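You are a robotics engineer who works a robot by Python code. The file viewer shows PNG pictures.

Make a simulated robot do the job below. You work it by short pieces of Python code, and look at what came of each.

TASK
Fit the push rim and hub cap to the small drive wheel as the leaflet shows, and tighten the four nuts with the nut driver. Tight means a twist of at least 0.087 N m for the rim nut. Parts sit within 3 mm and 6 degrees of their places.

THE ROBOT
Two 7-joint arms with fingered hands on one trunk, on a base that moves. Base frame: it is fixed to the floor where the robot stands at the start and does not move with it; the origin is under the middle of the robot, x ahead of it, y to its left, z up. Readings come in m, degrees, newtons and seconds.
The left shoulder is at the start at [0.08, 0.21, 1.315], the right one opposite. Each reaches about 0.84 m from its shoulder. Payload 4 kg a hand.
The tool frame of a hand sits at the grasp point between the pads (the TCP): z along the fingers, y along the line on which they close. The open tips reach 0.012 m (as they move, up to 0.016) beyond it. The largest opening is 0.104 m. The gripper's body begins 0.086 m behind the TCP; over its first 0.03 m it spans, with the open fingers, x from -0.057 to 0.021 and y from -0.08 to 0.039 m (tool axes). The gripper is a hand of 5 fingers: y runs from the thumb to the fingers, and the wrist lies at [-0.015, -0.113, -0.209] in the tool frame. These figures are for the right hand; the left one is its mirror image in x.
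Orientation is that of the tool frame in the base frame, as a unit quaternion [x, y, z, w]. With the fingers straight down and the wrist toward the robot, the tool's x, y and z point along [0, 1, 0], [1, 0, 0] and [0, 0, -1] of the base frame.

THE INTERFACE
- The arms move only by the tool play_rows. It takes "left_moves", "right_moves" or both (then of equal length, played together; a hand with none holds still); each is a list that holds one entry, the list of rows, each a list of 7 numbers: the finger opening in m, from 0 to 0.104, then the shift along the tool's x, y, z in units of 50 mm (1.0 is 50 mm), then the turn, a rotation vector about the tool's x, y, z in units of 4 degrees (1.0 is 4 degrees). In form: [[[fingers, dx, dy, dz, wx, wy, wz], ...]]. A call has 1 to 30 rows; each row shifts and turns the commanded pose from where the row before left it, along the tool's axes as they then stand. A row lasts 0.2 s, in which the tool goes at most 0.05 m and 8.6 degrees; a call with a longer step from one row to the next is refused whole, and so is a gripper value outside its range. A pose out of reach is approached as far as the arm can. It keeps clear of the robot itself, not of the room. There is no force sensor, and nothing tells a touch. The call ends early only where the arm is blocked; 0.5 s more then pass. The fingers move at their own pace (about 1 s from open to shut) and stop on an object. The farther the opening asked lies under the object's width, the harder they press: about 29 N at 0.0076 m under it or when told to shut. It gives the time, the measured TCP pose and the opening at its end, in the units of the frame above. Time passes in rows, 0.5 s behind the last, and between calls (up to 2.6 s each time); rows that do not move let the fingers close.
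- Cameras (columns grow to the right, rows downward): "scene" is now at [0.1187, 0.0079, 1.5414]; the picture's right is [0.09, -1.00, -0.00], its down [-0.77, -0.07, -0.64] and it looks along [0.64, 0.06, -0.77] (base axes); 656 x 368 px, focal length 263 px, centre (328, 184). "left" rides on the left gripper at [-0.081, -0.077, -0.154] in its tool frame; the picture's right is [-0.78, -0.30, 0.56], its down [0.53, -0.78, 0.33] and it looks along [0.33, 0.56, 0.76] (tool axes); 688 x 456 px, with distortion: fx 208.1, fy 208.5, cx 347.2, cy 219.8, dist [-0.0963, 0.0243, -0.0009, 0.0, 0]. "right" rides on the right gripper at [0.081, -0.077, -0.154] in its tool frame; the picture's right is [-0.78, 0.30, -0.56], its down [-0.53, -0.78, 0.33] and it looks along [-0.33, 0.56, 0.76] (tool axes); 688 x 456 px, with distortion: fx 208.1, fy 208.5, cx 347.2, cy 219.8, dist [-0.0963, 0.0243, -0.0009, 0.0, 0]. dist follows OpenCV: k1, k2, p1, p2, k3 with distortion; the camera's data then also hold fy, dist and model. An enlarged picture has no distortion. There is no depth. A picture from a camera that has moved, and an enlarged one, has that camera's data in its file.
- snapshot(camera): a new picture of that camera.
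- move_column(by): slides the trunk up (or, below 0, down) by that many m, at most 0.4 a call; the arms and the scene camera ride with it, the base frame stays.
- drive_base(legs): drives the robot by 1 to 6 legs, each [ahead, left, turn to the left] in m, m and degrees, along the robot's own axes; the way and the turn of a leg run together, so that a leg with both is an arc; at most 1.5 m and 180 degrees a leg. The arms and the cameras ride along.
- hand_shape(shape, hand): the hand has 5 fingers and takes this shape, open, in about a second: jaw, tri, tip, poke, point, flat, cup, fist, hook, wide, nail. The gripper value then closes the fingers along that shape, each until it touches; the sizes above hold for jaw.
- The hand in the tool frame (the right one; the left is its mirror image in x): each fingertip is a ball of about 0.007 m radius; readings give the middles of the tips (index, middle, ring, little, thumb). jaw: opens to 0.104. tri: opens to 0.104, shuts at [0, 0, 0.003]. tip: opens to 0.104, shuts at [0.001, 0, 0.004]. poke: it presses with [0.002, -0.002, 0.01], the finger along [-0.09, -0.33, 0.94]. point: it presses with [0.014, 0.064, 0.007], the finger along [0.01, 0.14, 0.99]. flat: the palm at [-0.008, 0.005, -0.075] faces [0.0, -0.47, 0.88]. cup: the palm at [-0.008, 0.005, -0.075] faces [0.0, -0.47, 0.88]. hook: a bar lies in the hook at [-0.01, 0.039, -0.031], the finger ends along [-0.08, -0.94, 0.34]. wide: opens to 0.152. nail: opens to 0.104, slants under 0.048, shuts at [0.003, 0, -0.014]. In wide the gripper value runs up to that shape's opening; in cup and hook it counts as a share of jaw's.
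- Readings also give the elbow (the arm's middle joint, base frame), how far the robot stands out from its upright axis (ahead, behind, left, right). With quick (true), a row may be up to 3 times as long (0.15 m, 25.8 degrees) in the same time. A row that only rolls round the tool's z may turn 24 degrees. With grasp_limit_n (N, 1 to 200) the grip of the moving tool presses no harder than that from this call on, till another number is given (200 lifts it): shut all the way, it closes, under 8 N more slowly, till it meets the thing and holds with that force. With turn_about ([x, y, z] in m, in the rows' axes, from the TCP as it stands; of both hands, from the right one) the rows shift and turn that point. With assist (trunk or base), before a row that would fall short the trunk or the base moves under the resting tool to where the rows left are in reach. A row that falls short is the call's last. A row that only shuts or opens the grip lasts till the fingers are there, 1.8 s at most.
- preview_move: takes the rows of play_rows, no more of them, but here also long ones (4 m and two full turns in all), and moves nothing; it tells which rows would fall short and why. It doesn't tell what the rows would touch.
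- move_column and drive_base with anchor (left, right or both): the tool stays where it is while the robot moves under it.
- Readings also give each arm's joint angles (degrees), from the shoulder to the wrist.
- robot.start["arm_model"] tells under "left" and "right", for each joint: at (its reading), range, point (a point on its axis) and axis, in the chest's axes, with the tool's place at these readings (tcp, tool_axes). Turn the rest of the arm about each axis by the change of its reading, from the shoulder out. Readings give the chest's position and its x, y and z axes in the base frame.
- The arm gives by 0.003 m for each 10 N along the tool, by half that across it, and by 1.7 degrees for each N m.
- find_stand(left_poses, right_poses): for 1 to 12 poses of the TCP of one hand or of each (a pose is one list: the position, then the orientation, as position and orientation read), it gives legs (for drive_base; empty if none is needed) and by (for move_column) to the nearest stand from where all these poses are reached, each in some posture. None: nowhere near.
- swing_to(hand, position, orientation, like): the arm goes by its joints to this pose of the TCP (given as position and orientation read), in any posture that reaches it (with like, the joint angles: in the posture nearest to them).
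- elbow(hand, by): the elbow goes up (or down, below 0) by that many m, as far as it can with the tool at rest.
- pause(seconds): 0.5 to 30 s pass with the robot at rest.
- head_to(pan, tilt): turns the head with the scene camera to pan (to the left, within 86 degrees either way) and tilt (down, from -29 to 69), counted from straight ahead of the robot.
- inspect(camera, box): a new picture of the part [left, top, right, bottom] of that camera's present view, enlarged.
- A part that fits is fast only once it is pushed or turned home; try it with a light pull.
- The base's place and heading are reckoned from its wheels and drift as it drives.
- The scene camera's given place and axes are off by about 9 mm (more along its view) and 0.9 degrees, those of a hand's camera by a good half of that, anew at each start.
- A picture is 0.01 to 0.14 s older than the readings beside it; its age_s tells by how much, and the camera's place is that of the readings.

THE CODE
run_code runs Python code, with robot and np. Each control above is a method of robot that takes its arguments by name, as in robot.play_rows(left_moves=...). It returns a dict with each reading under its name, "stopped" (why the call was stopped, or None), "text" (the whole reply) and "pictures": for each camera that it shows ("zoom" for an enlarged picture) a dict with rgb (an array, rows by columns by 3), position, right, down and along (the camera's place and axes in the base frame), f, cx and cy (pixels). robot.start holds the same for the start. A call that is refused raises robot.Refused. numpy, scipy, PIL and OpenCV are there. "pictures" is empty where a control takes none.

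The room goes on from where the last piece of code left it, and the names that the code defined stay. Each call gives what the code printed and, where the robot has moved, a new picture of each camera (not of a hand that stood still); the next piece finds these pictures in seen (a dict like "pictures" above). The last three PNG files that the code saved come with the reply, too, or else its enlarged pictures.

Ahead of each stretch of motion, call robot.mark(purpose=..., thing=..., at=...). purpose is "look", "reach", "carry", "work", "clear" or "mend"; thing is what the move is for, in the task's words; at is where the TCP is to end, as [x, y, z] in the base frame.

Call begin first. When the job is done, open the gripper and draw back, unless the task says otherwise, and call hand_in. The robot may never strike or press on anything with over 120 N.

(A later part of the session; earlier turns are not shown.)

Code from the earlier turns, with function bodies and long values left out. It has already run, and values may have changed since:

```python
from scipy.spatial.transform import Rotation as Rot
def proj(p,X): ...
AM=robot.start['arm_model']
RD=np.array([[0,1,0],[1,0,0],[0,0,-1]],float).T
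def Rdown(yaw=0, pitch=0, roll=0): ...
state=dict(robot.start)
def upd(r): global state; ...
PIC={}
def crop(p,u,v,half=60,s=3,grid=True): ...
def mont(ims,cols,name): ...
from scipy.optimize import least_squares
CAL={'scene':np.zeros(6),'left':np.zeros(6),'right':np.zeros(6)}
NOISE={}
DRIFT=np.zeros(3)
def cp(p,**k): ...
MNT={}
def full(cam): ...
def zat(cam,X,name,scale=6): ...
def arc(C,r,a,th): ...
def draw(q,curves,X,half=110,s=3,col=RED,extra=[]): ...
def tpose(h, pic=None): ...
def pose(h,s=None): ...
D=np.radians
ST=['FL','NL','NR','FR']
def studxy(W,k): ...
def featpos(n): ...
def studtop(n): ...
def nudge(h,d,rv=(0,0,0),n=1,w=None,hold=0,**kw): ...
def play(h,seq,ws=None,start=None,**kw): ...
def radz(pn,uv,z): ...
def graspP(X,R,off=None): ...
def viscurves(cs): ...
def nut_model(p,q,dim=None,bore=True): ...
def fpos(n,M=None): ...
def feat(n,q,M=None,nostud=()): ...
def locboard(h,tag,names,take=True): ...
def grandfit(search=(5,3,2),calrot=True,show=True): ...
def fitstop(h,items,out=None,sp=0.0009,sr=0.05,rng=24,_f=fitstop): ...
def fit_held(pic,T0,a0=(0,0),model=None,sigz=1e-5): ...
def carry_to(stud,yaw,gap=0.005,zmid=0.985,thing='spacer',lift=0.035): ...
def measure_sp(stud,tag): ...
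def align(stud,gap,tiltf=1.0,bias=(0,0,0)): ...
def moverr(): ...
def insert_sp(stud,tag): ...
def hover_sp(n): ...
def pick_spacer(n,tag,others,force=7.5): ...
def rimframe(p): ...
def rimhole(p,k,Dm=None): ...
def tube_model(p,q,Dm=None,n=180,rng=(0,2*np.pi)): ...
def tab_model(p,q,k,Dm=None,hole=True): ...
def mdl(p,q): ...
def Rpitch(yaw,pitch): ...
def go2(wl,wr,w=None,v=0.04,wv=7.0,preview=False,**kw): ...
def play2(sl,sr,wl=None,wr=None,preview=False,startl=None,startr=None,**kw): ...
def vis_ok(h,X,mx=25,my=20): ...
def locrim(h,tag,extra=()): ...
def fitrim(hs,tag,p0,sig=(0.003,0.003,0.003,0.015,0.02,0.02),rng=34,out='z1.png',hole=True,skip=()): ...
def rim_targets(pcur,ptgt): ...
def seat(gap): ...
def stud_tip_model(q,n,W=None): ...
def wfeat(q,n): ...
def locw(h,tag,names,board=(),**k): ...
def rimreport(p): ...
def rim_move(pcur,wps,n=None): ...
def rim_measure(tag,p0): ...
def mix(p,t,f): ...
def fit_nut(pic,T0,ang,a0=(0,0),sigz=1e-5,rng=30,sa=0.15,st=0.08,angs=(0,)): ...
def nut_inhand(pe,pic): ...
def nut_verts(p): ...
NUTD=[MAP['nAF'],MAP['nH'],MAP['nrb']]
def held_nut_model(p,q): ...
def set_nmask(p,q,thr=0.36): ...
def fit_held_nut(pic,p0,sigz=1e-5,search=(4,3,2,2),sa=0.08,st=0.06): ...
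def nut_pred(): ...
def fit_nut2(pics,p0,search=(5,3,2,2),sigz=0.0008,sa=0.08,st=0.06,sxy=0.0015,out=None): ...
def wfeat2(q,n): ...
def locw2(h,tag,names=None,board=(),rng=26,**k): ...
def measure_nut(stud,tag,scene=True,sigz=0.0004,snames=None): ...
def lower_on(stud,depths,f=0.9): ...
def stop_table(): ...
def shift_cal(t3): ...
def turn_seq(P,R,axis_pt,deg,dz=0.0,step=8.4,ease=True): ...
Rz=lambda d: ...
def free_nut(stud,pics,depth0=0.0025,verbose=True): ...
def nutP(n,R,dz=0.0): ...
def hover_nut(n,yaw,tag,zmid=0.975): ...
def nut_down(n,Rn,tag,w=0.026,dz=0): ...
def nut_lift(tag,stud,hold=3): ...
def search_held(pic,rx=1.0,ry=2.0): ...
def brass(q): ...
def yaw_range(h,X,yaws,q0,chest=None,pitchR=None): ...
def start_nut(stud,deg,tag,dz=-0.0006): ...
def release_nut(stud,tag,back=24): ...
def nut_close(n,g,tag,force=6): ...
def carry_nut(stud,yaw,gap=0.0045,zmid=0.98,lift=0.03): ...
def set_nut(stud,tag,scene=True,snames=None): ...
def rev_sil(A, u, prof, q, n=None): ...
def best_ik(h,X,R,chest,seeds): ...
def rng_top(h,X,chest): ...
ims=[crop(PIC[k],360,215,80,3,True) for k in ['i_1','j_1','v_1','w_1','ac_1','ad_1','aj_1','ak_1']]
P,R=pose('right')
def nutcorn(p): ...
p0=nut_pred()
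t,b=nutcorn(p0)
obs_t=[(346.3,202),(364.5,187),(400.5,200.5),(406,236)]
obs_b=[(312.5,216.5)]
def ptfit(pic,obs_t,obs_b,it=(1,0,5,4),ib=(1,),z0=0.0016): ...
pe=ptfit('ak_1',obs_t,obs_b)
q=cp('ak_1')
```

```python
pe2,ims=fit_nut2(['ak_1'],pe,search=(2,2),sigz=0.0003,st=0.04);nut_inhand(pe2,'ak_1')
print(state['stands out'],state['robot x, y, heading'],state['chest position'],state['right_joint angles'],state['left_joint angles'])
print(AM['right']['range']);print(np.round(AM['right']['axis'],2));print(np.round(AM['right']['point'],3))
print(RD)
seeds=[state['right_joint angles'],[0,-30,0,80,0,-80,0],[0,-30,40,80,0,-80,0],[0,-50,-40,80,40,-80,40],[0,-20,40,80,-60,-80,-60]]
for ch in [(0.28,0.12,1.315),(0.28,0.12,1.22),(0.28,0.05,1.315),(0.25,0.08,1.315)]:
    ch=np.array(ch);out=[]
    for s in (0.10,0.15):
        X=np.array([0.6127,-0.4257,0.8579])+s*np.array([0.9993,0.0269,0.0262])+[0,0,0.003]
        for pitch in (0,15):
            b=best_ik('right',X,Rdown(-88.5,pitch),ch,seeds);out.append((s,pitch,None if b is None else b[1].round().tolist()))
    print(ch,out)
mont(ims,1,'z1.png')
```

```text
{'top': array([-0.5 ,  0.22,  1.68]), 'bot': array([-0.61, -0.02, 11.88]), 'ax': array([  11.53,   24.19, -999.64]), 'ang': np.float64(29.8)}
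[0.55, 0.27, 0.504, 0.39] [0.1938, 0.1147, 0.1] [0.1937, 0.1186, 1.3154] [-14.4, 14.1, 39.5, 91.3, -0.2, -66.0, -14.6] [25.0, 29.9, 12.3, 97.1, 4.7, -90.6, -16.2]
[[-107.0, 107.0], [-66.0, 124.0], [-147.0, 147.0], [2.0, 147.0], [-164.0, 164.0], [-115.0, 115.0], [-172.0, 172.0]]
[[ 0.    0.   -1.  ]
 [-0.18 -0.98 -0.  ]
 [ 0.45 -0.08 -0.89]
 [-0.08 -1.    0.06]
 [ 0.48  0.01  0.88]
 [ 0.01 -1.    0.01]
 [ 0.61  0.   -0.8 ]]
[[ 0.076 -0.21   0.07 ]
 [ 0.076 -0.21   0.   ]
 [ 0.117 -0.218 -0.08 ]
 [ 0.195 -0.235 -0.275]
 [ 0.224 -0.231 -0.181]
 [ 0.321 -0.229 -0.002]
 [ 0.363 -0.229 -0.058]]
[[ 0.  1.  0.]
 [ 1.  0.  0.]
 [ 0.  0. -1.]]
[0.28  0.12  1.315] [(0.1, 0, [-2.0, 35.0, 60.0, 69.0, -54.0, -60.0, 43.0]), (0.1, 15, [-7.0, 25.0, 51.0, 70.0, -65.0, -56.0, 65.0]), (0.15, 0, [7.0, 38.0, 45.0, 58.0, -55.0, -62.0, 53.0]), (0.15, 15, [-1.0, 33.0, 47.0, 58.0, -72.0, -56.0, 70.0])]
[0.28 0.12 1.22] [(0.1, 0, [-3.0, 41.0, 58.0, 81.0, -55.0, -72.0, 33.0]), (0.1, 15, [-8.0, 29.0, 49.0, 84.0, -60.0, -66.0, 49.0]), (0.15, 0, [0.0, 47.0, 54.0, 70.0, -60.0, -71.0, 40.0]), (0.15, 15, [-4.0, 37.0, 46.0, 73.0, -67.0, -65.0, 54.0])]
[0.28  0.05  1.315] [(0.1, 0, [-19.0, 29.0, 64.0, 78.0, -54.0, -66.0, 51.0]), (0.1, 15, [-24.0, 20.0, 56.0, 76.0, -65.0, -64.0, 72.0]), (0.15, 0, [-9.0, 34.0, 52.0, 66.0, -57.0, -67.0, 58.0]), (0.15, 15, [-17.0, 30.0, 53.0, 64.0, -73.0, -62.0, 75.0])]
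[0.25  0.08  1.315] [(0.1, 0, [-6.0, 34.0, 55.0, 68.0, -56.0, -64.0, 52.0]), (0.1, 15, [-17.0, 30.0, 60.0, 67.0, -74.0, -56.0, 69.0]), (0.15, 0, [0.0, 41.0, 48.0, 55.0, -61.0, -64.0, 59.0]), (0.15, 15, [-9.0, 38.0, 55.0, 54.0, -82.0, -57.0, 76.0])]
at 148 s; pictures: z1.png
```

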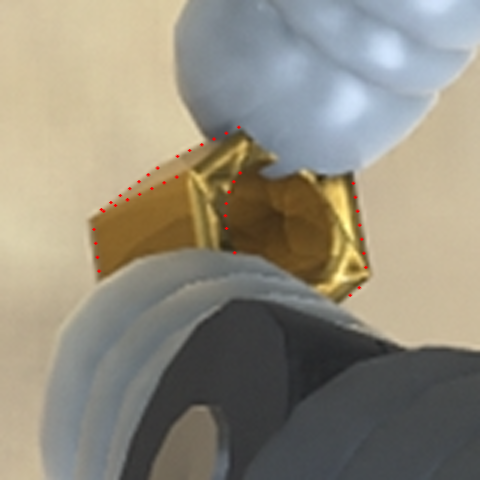

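```python
robot.mark(purpose='carry',thing='nut',at=(pose('right')[0]+[0.086,0,0]).tolist())
TDR=state['t']+0.01
r=upd(robot.drive_base(legs=[[0.086,0,0]]));print(r['text'][:900])
```

```text
t: 149.4
left_position: [0.7632, 0.5587, 1.0276]
left_orientation: [0.573, 0.82, 0.0, 0.002]
left_width: 0.0394
left_shape: tri
left_fingertips: [[-0.0084, 0.0261, 0.004], [0.0089, 0.0251, 0.0035], [0.0251, -0.0072, -0.0562], [0.0356, -0.0088, -0.0618], [-0.0005, -0.0282, 0.0032]]
left_joint angles: [25.0, 29.8, 12.3, 97.2, 4.7, -90.7, -16.3]
left_elbow: [0.4766, 0.3835, 1.0429]
right_position: [0.7834, -0.2031, 0.8922]
right_orientation: [0.779, 0.627, 0.0, 0.0]
right_width: 0.0126
right_shape: tip
right_fingertips: [[0.001, 0.0114, 0.0032], [-0.0072, -0.002, -0.0594], [-0.0245, -0.0045, -0.0661], [-0.0366, -0.0062, -0.0696], [0.0005, -0.0091, 0.0018]]
right_joint angles: [-14.4, 14.1, 39.6, 91.4, -0.2, -66.1, -14.6]
right_elbow: [0.4066, -0.0636, 1.0209]
trunk travel left (down, up): [-0.69, 0.15]
robot x, y, heading: [0.2778, 0.1164, 0.4]
stands out: [0.55, 0.27, 0.504, 0.39]
chest po
at 149 s; pictures: scene, right, left
```

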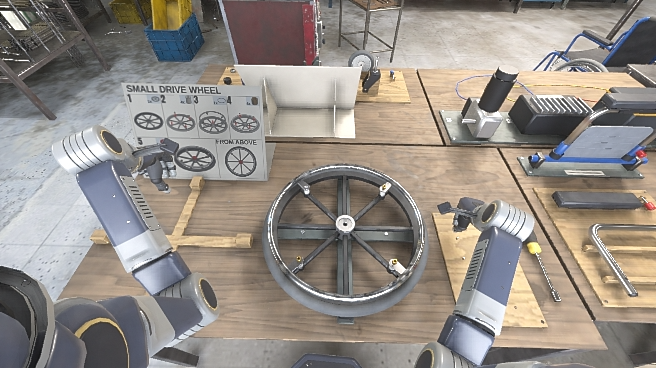

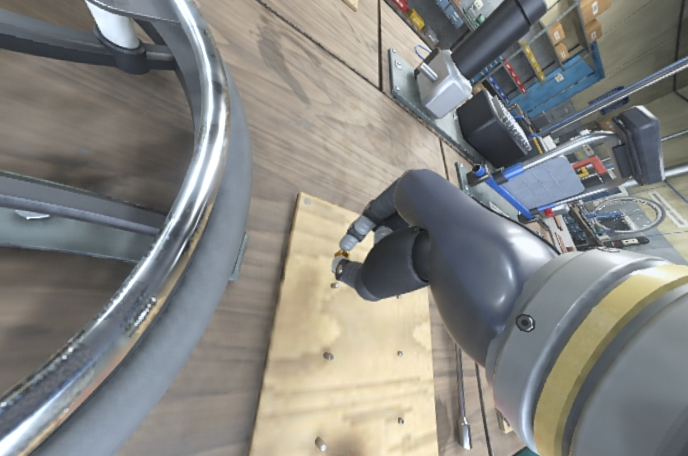

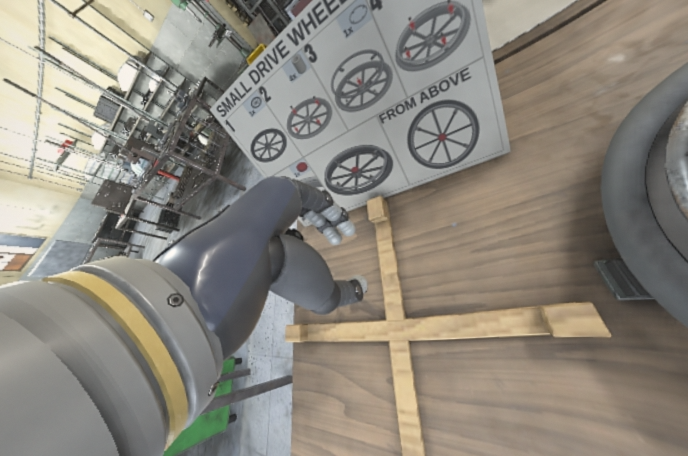

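```python
DR2=np.zeros(3);PIV=np.array([0.75,0.1,0])
def dr2(P,R,t):
    if t<TDR:return P,R
    Rq=Rot.from_euler('z',DR2[2]).as_matrix();return PIV+Rq@(P-PIV)+np.r_[DR2[:2],0],Rq@R
def campose(p,cal=None,noise=None,drift=None,usenoise=True):
    R=np.array([p['right'],p['down'],p['along']],float).T
    U,_,Vt=np.linalg.svd(R);R=U@Vt
    P=np.array(p['position'],float)
    P,R=dr2(P,R,p['t'])
    c=CAL[p['cam']] if cal is None else cal
    P=P+R@c[:3];R=R@Rot.from_rotvec(c[3:]).as_matrix()
    nz=noise if noise is not None else (NOISE.get((p['cam'],p['t'])) if usenoise else None)
    if nz is not None:
        P=P+nz[:3];R=Rot.from_rotvec(nz[3:]).as_matrix()@R
    if p['t']<5:
        d=DRIFT if drift is None else drift
        Rq=Rot.from_euler('z',d[2]).as_matrix();P=Rq@P+np.r_[d[:2],0];R=Rq@R
    return P,R
def tcp_from(p):
    h=p['cam'];Rc=np.array([p['right'],p['down'],p['along']],float).T;U,_,Vt=np.linalg.svd(Rc);Rc=U@Vt
    R=Rc@MNT[h][1].T;return dr2(np.array(p['position'])-R@MNT[h][0],R,p['t'])
i1=locw2('scene','al',['hub']+ST,sp=0.003,sr=0.3) if False else None
items=[]
for n in ['hub']+ST:
    X=featpos(n)+([0,0,0.012] if n!='hub' else [0,0,0]);zat('scene',X,'als_'+n);items.append(('als_'+n,(lambda n:lambda q:wfeat2(q,n))(n)))
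i1=fitstop('scene',items,sp=0.003,sr=0.2,rng=14)
nz=NOISE[('scene',state['t'])];C=campose(full('scene'),usenoise=False)[0]
for X in [featpos('hub')]+[featpos(n) for n in ST]:
    # where a point that the readings place at X lies in the map
    Y=C+nz[:3]+Rot.from_rotvec(nz[3:]).as_matrix()@(X-C);d=(Y-C);Y2=C+nz[:3]+(Y-C-nz[:3])*((X[2]-C[2]-nz[2])/(Y[2]-C[2]-nz[2]));print(((Y-X)*1000).round(2),((Y2-X)*1000).round(2))
names=[m for m in ['bFL','bNL','bNR','bFR'] if vis_ok('right',fpos(m))];print(names)
items=[]
for n in names:zat('right',fpos(n),'alr_'+n);items.append(('alr_'+n,(lambda n:lambda q:feat(n,q))(n)))
n='FR'
if vis_ok('right',featpos(n)+[0,0,0.01],10,10):zat('right',featpos(n),'alr_FR');items.append(('alr_FR',lambda q:wfeat2(q,'FR')))
i2=fitstop('right',items,sp=0.003,sr=0.2,rng=34)
mont(i1+i2,5,'z1.png')
```

```text
edgefit n 466 / 712 mad px 0.3
stop ('scene', 149.4) corr mm [1.49 0.6  0.49] deg [-0.069  0.059 -0.129] sd [0.57 0.95 0.61] [('als_hub', [-3.0, 2.0], 13.9), ('als_FL', [-3.0, 1.0], 10.4), ('als_NL', [-2.0, 1.0], 8.0), ('als_NR', [-2.0, 1.0], 10.8), ('als_FR', [-3.0, 1.0], 11.7)]
[ 0.8  -0.99  0.13] [ 0.87 -1.   -0.  ]
[ 1.06 -1.25 -0.13] [ 0.96 -1.27  0.  ]
[ 1.03 -0.73  0.12] [ 1.08 -0.72  0.  ]
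[ 0.52 -0.76  0.38] [ 0.68 -0.85  0.  ]
[ 0.55 -1.28  0.13] [ 0.65 -1.3   0.  ]
['bFL']
edgefit n 24 / 24 mad px 0.29
stop ('right', 149.4) corr mm [ 1.88 -0.5  -0.07] deg [-0.006 -0.02   0.004] sd [1.42 0.95 2.13] [('alr_bFL', [-6.0, 8.0], 10.0)]
at 149 s; pictures: z1.png
```

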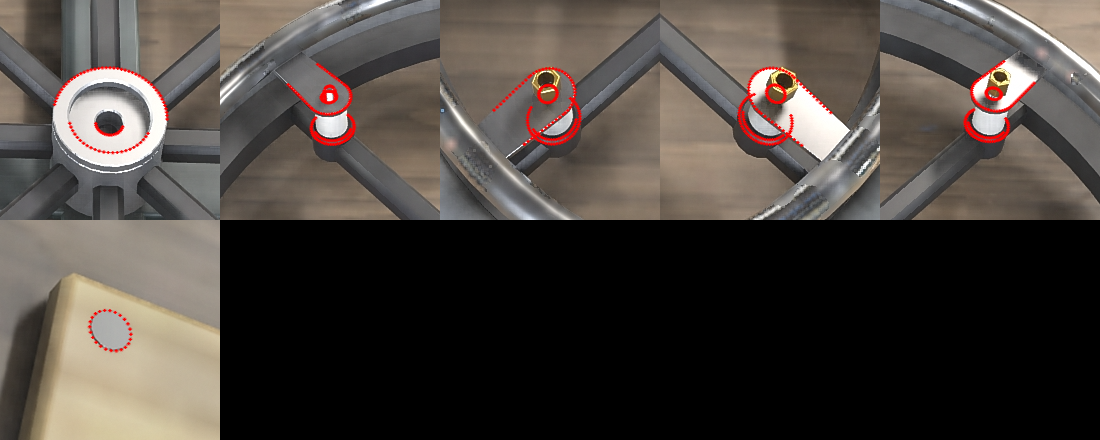

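```python
DR2=np.array([0.0011,-0.0008,D(-0.05)])
NOISE.pop(('scene',state['t']),None)
i2=fitstop('right',items,sp=0.001,sr=0.05,rng=24)
print(yaw_range('right',studtop('FL')+[0,0,0.012],{1:range(30,120,10),-1:range(20,-70,-10)},state['right_joint angles']))
r=carry_nut('FL',78)
```

```text
edgefit n 24 / 24 mad px 0.27
stop ('right', 149.4) corr mm [0.85 0.41 0.25] deg [ 0.003 -0.008  0.004] sd [0.53 0.31 0.82] [('alr_bFL', [0.0, 6.0], 10.2)]
{-40: (21, -79), -30: (33, -76), -20: (41, -72), -10: (47, -69), 0: (52, -66), 10: (55, -63), 20: (56, -62), 30: (56, -62), 40: (54, -63), 50: (51, -65), 60: (47, -67), 70: (41, -70), 80: (32, -72), 90: (20, -73)}
every row is in reach
right fingertips at the last pose, as now bent (base frame): [[0.86, 0.239, 0.945], [0.867, 0.223, 1.006], [0.883, 0.216, 1.013], [0.894, 0.213, 1.017], [0.857, 0.219, 0.945]]
right at [0.8595 0.227  0.9477] err mm [-0.4787 -1.4697  1.0861] deg [ 0.1   0.1  -0.02] w 0.0113 rows 15 t 152.8
at 153 s; pictures: scene, right
```

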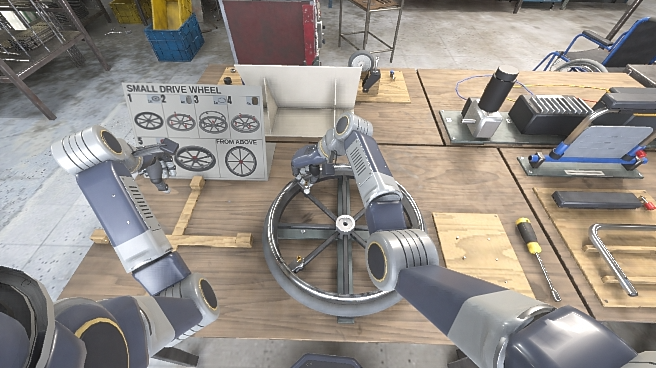

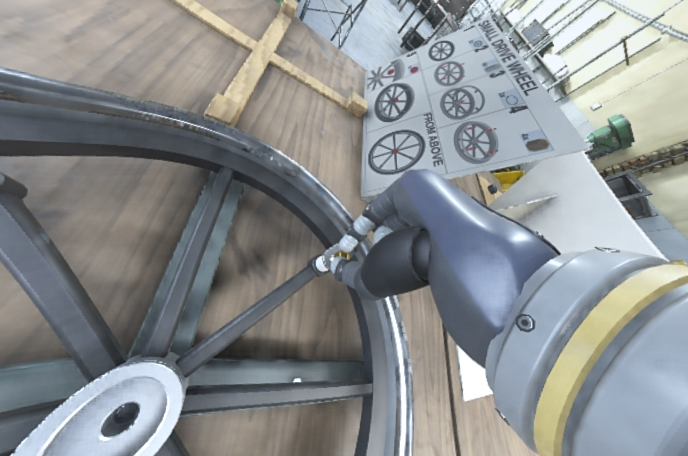

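```python
pe=measure_nut('FL','am',snames=['hub','NL','FL'])
print(state['right_joint angles'],state['right_fingertips'][0],state['right_fingertips'][4])
```

```text
edgefit n 120 / 262 mad px 0.26
stop ('right', 152.8) corr mm [-0.01  1.32 -1.02] deg [ 0.021  0.009 -0.037] sd [0.17 0.17 0.09] [('amr_FL', [1.0, 6.0], 8.5), ('amr_hub', [-13.0, 23.0], 5.2)]
edgefit n 273 / 412 mad px 0.42
stop ('scene', 152.8) corr mm [-0.63 -0.06  0.46] deg [-0.01   0.016 -0.03 ] sd [0.44 0.5  0.55] [('ams_hub', [-1.0, 0.0], 13.9), ('ams_NL', [1.0, -2.0], 8.1), ('ams_FL', [-1.0, -1.0], 8.9)]
{'top': array([-0.33, -0.31,  1.89]), 'bot': array([-0.37, -0.6 , 12.09]), 'ax': array([   4.36,   28.05, -999.6 ]), 'ang': np.float64(29.2)}
d mm [ 0.85  0.63 -4.36] axis [0.0096 0.0002 1.    ] w 0.0113 abs ang 47.2
[-27.0, 55.1, 16.4, 37.4, 21.4, -73.8, -65.1] [0.0014, 0.0095, 0.0031] [0.0007, -0.0108, 0.0023]
at 153 s; pictures: z1.png, z2.png
```

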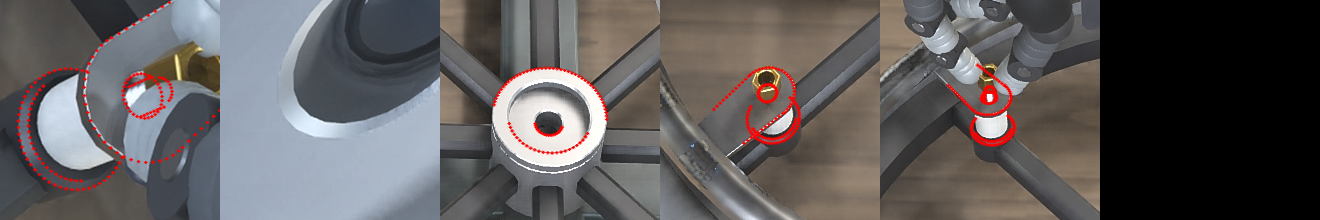

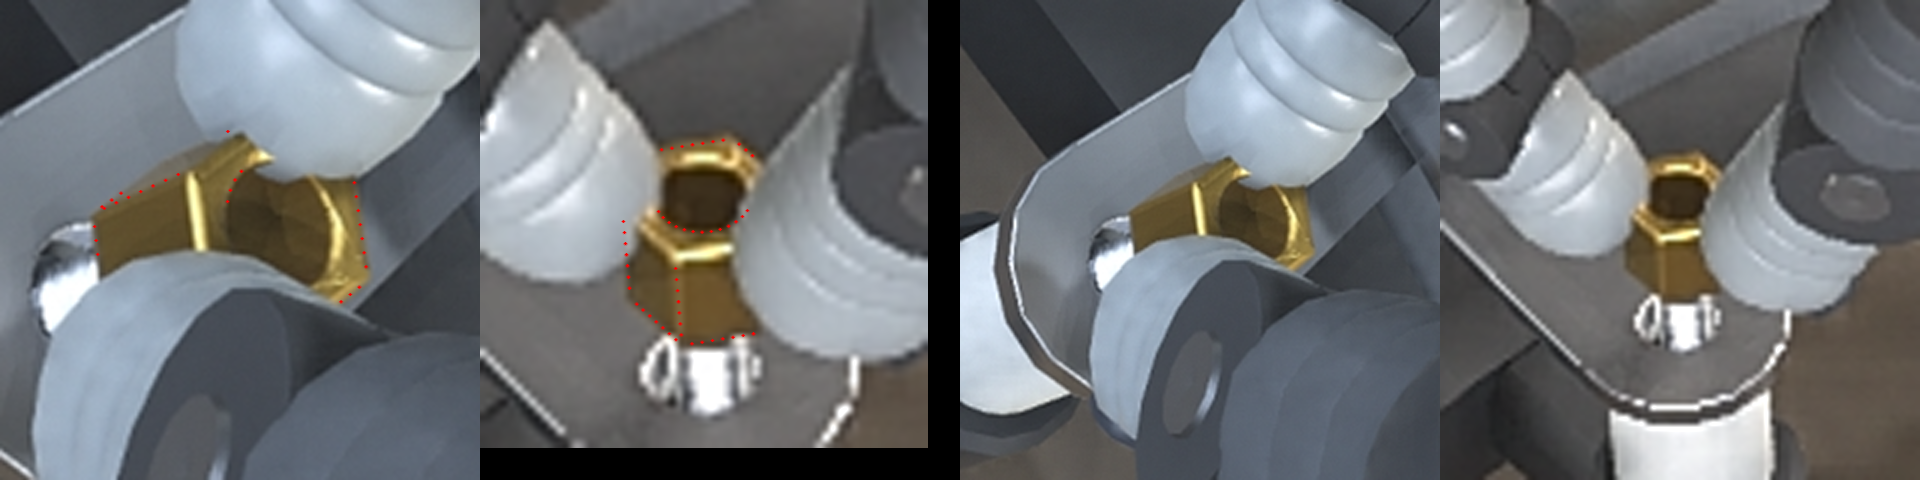

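```python
_vis_ok=vis_ok
def vis_ok(h,X,mx=25,my=20):
    if h!='scene' and np.linalg.norm(X-featpos('hub'))<1e-6 and np.linalg.norm(cp(full(h))['position']-X)<0.21:return False
    return _vis_ok(h,X,mx,my)
robot.mark(purpose='carry',thing='nut',at=(studtop('FL')+[0,0,0.009]).tolist())
set_nut('FL','an',snames=['hub','NL','FL'])
```

```text
edgefit n 101 / 176 mad px 0.28
stop ('right', 154.1) corr mm [ 0.21  1.05 -0.33] deg [0.012 0.007 0.003] sd [0.29 0.25 0.54] [('anar_FL', [-2.0, 6.0], 8.5)]
edgefit n 274 / 412 mad px 0.42
stop ('scene', 154.1) corr mm [-0.57 -0.08  0.41] deg [-0.01   0.017 -0.024] sd [0.44 0.5  0.55] [('anas_hub', [-1.0, 0.0], 13.9), ('anas_NL', [0.0, -3.0], 7.8), ('anas_FL', [-1.0, -1.0], 8.8)]
{'top': array([-0.42, -0.2 ,  2.11]), 'bot': array([-0.34, -0.39, 12.31]), 'ax': array([  -7.81,   18.68, -999.79]), 'ang': np.float64(29.5)}
d mm [ 0.1  -0.56 -2.72] axis [ 0.0115 -0.0134  0.9998] w 0.0113 abs ang 47.5
asked [ 0.8  0.6 -3. ] err [-0.13  0.32  1.53] [ 0.1  -0.08  0.02]
edgefit n 107 / 176 mad px 0.29
stop ('right', 155.2) corr mm [0.33 2.12 0.17] deg [0.025 0.002 0.011] sd [0.28 0.24 0.49] [('anbr_FL', [-5.0, 13.0], 8.8)]
edgefit n 275 / 412 mad px 0.35
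stop ('scene', 155.2) corr mm [-0.51 -0.06  0.28] deg [-0.002  0.016 -0.037] sd [0.43 0.5  0.55] [('anbs_hub', [-1.0, 0.0], 14.0), ('anbs_NL', [1.0, -2.0], 7.9), ('anbs_FL', [-1.0, -1.0], 9.6)]
{'top': array([-0.58, -0.37,  2.21]), 'bot': array([-0.39, -0.68, 12.4 ]), 'ax': array([ -19.13,   30.84, -999.34]), 'ang': np.float64(26.6)}
d mm [0.56 0.4  1.83] axis [ 0.0265 -0.0036  0.9996] w 0.0108 abs ang 44.7
asked [ 0.1 -0.5 -6.7] err [-0.51 -0.16  2.28] [-0.01  0.08  0.12]
at 155 s; pictures: scene, right, z1.png, z2.png
```

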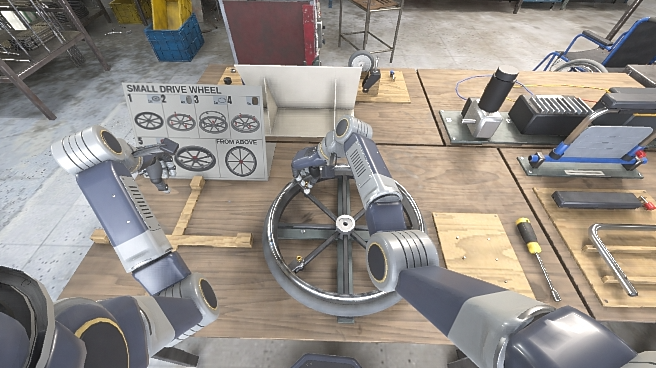

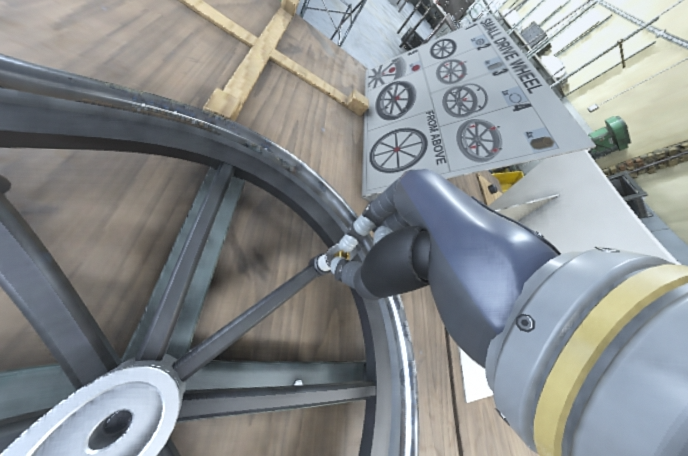

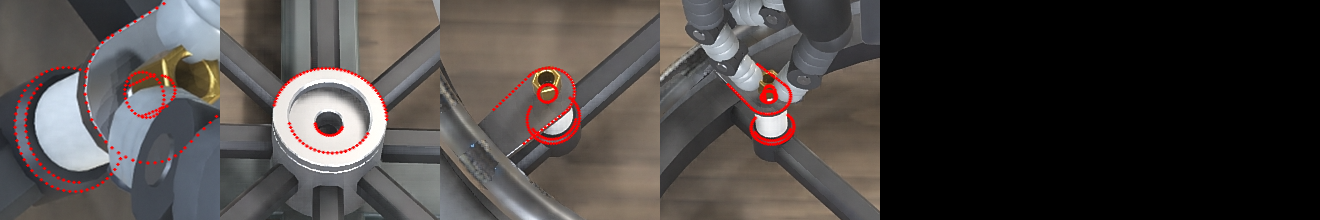

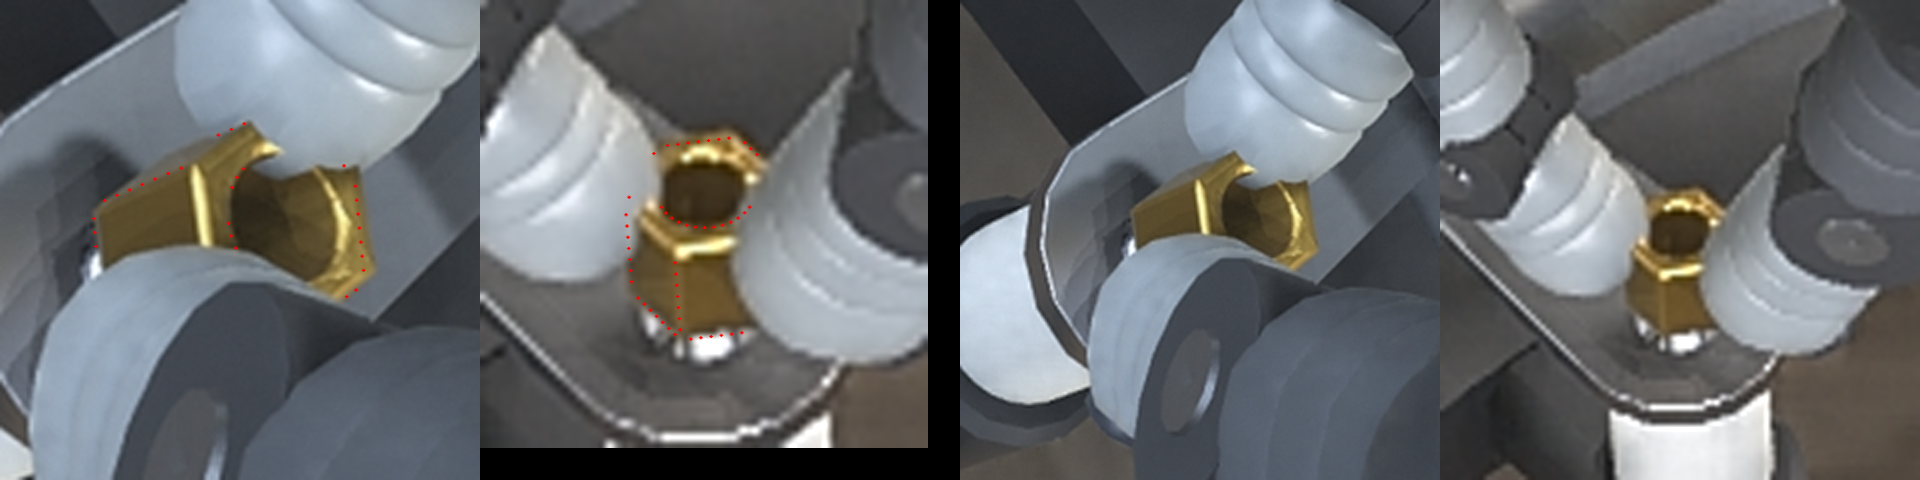

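```python
ok=start_nut('FL',-105,'ao')
```

```text
every row is in reach
[-48.6, 53.9, 17.8, 38.6, -50.1, -75.0, 69.5]
edgefit n 194 / 262 mad px 0.27
stop ('right', 158.6) corr mm [0.62 0.26 0.5 ] deg [ 0.043 -0.024 -0.089] sd [0.19 0.13 0.21] [('aor_FL', [1.0, 4.0], 8.1), ('aor_hub', [1.0, 1.0], 13.1)]
{'top': array([-0.45, -0.99,  2.69]), 'bot': array([-0.27, -1.3 , 12.88]), 'ax': array([ -17.79,   30.12, -999.39]), 'ang': np.float64(27.5)}
d mm [ 0.35 -0.65  2.44] axis [-0.0136 -0.0218  0.9997] w 0.0108 abs ang 0.4
asked [1.  0.8 3.4] err [ 0.33 -0.36 -3.51] [-0.08 -0.18 -0.18]
at 159 s; pictures: scene, right, z1.png, z2.png
```

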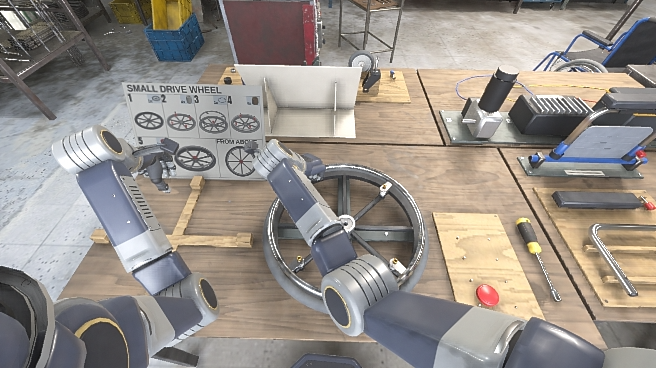

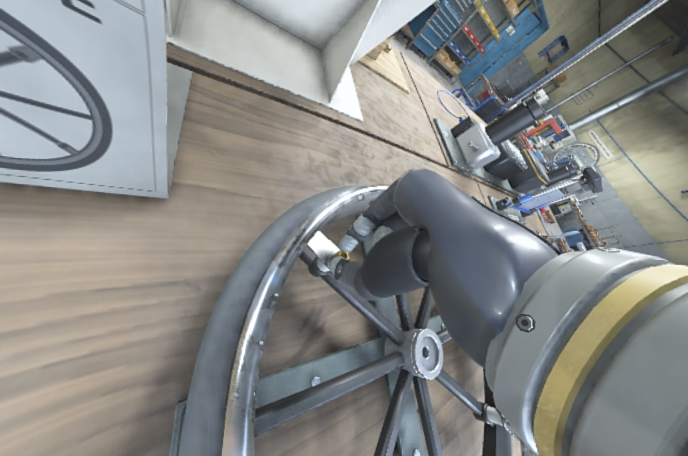

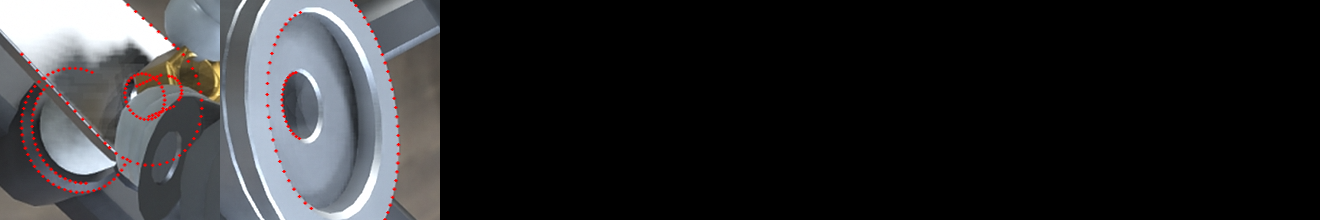

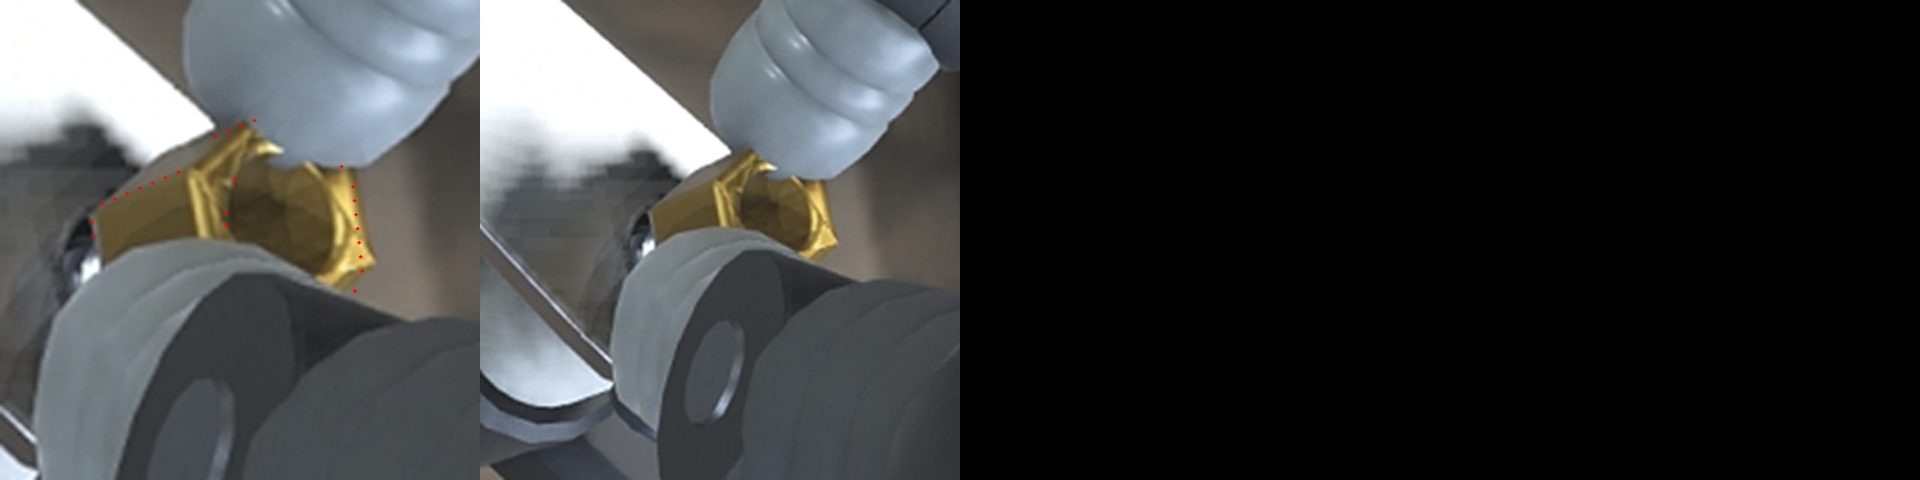

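```python
p=release_nut('FL','ap',back=18)
E0=np.array([0.6127,-0.4257,0.8579]);U0=np.array([0.9993,0.0269,0.0262]);U0/=np.linalg.norm(U0)
zat('scene',E0+0.03*U0,'aps_d1');zat('scene',E0+0.175*U0,'aps_d2');zat('scene',[0.61,-0.25,0.865],'aps_cap')
mont([PIC[k]['rgb'] for k in('aps_d1','aps_d2','aps_cap')],3,'z2.png')
```

```text
edgefit n 186 / 236 mad px 0.27
stop ('right', 160.0) corr mm [-0.32  0.76 -0.33] deg [ 0.059 -0.013 -0.085] sd [0.22 0.16 0.19] [('apr_FL', [6.0, -1.0], 11.1), ('apr_hub', [6.0, -2.0], 12.7)]
FL depth mm 3.01 ang 7.3 off [-0.01  0.01] tilt [ 0.    -0.001] score 12.9
at 160 s; pictures: scene, right, z1.png, z3.png, z2.png
```

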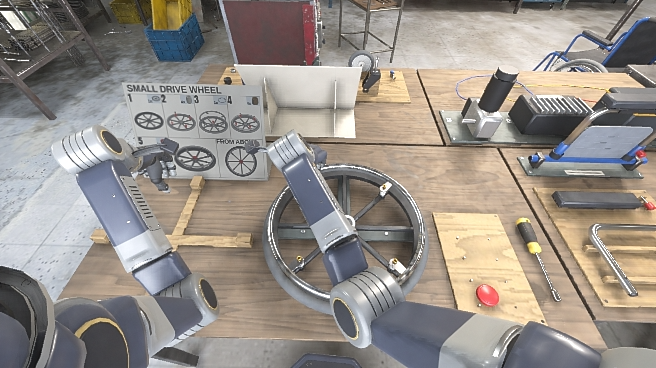

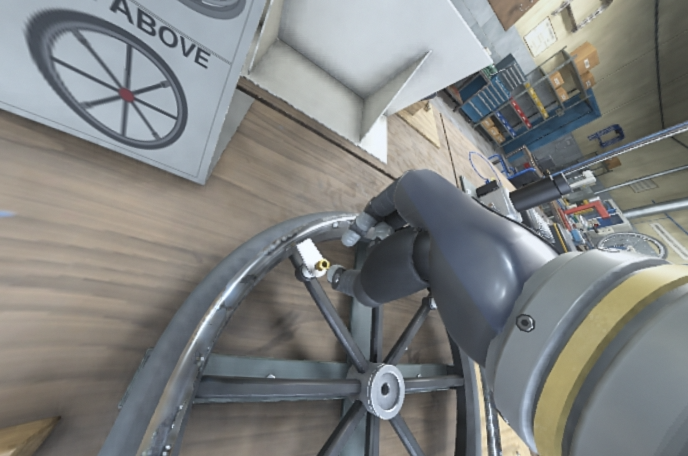

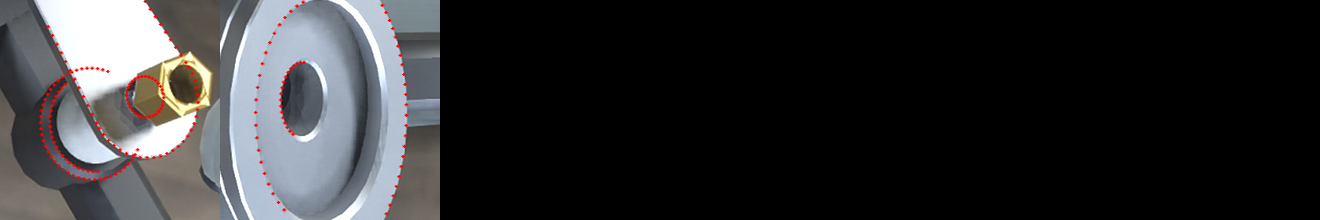

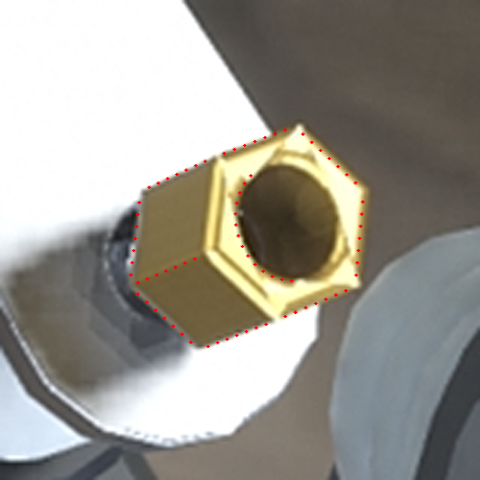

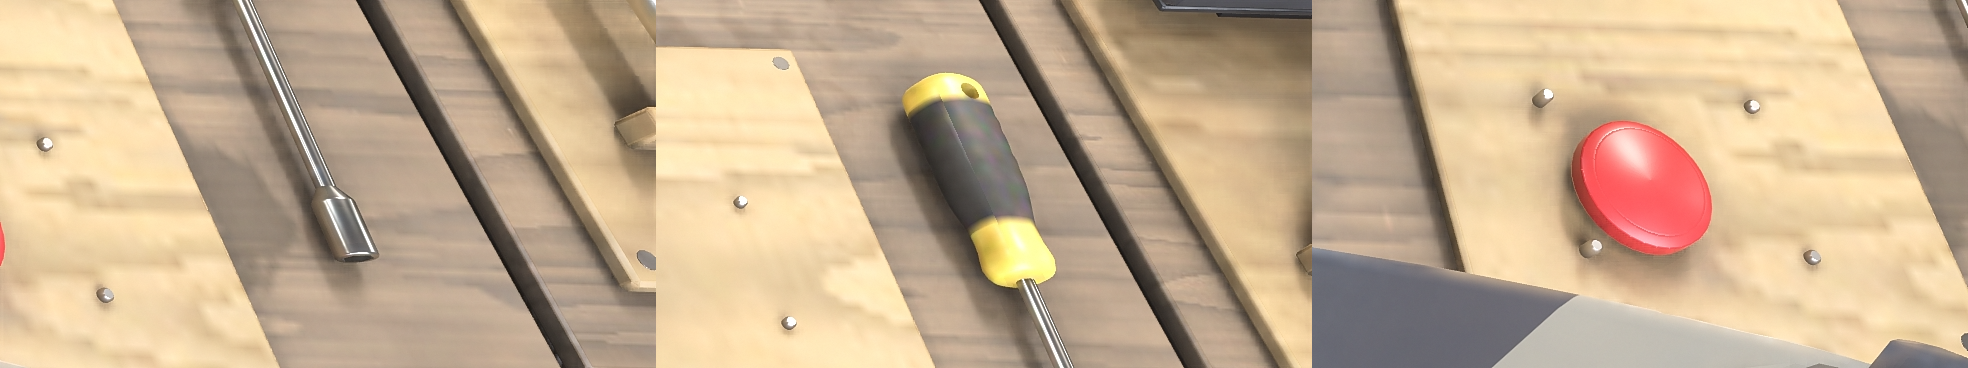

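```python
ks=[k for k in PIC if 'drv' in k or k in('B_6','aps_d1')];print(ks)
ims=[]
for k in ks:
    q=cp(k);uv=proj(q,E0);d=E0-q['position'];print(k,q['cam'],uv.round(),np.linalg.norm(d).round(2),np.degrees(np.arccos(d@U0/np.linalg.norm(d))).round())
    ims.append(crop(q,uv[0],uv[1],45,5,False))
mont(ims,4,'z1.png')
mont([PIC[k]['rgb'] for k in ks[:6]],2,'z2.png')
```

```text
['B_6', 'Es_drv', 'T_drv', 'T_drv2', 'Ws_drv1', 'Ws_drv2', 'g_drv', 'g_drv2', 'aa_drv', 'aa_drv2', 'aps_d1']
B_6 right [550. 155.] 0.36 98.0
Es_drv scene [410. 352.] 0.93 72.0
T_drv right [304. 975.] 0.31 116.0
T_drv2 right [316. 587.] 0.31 116.0
Ws_drv1 scene [498. 505.] 0.93 72.0
Ws_drv2 scene [412. 306.] 0.93 72.0
g_drv right [ -22. 1041.] 0.28 103.0
g_drv2 right [ -25. 1162.] 0.28 103.0
aa_drv right [651. 622.] 0.29 106.0
aa_drv2 right [587. 517.] 0.29 106.0
aps_d1 scene [362. 259.] 0.91 77.0
at 160 s; pictures: z1.png, z2.png
```

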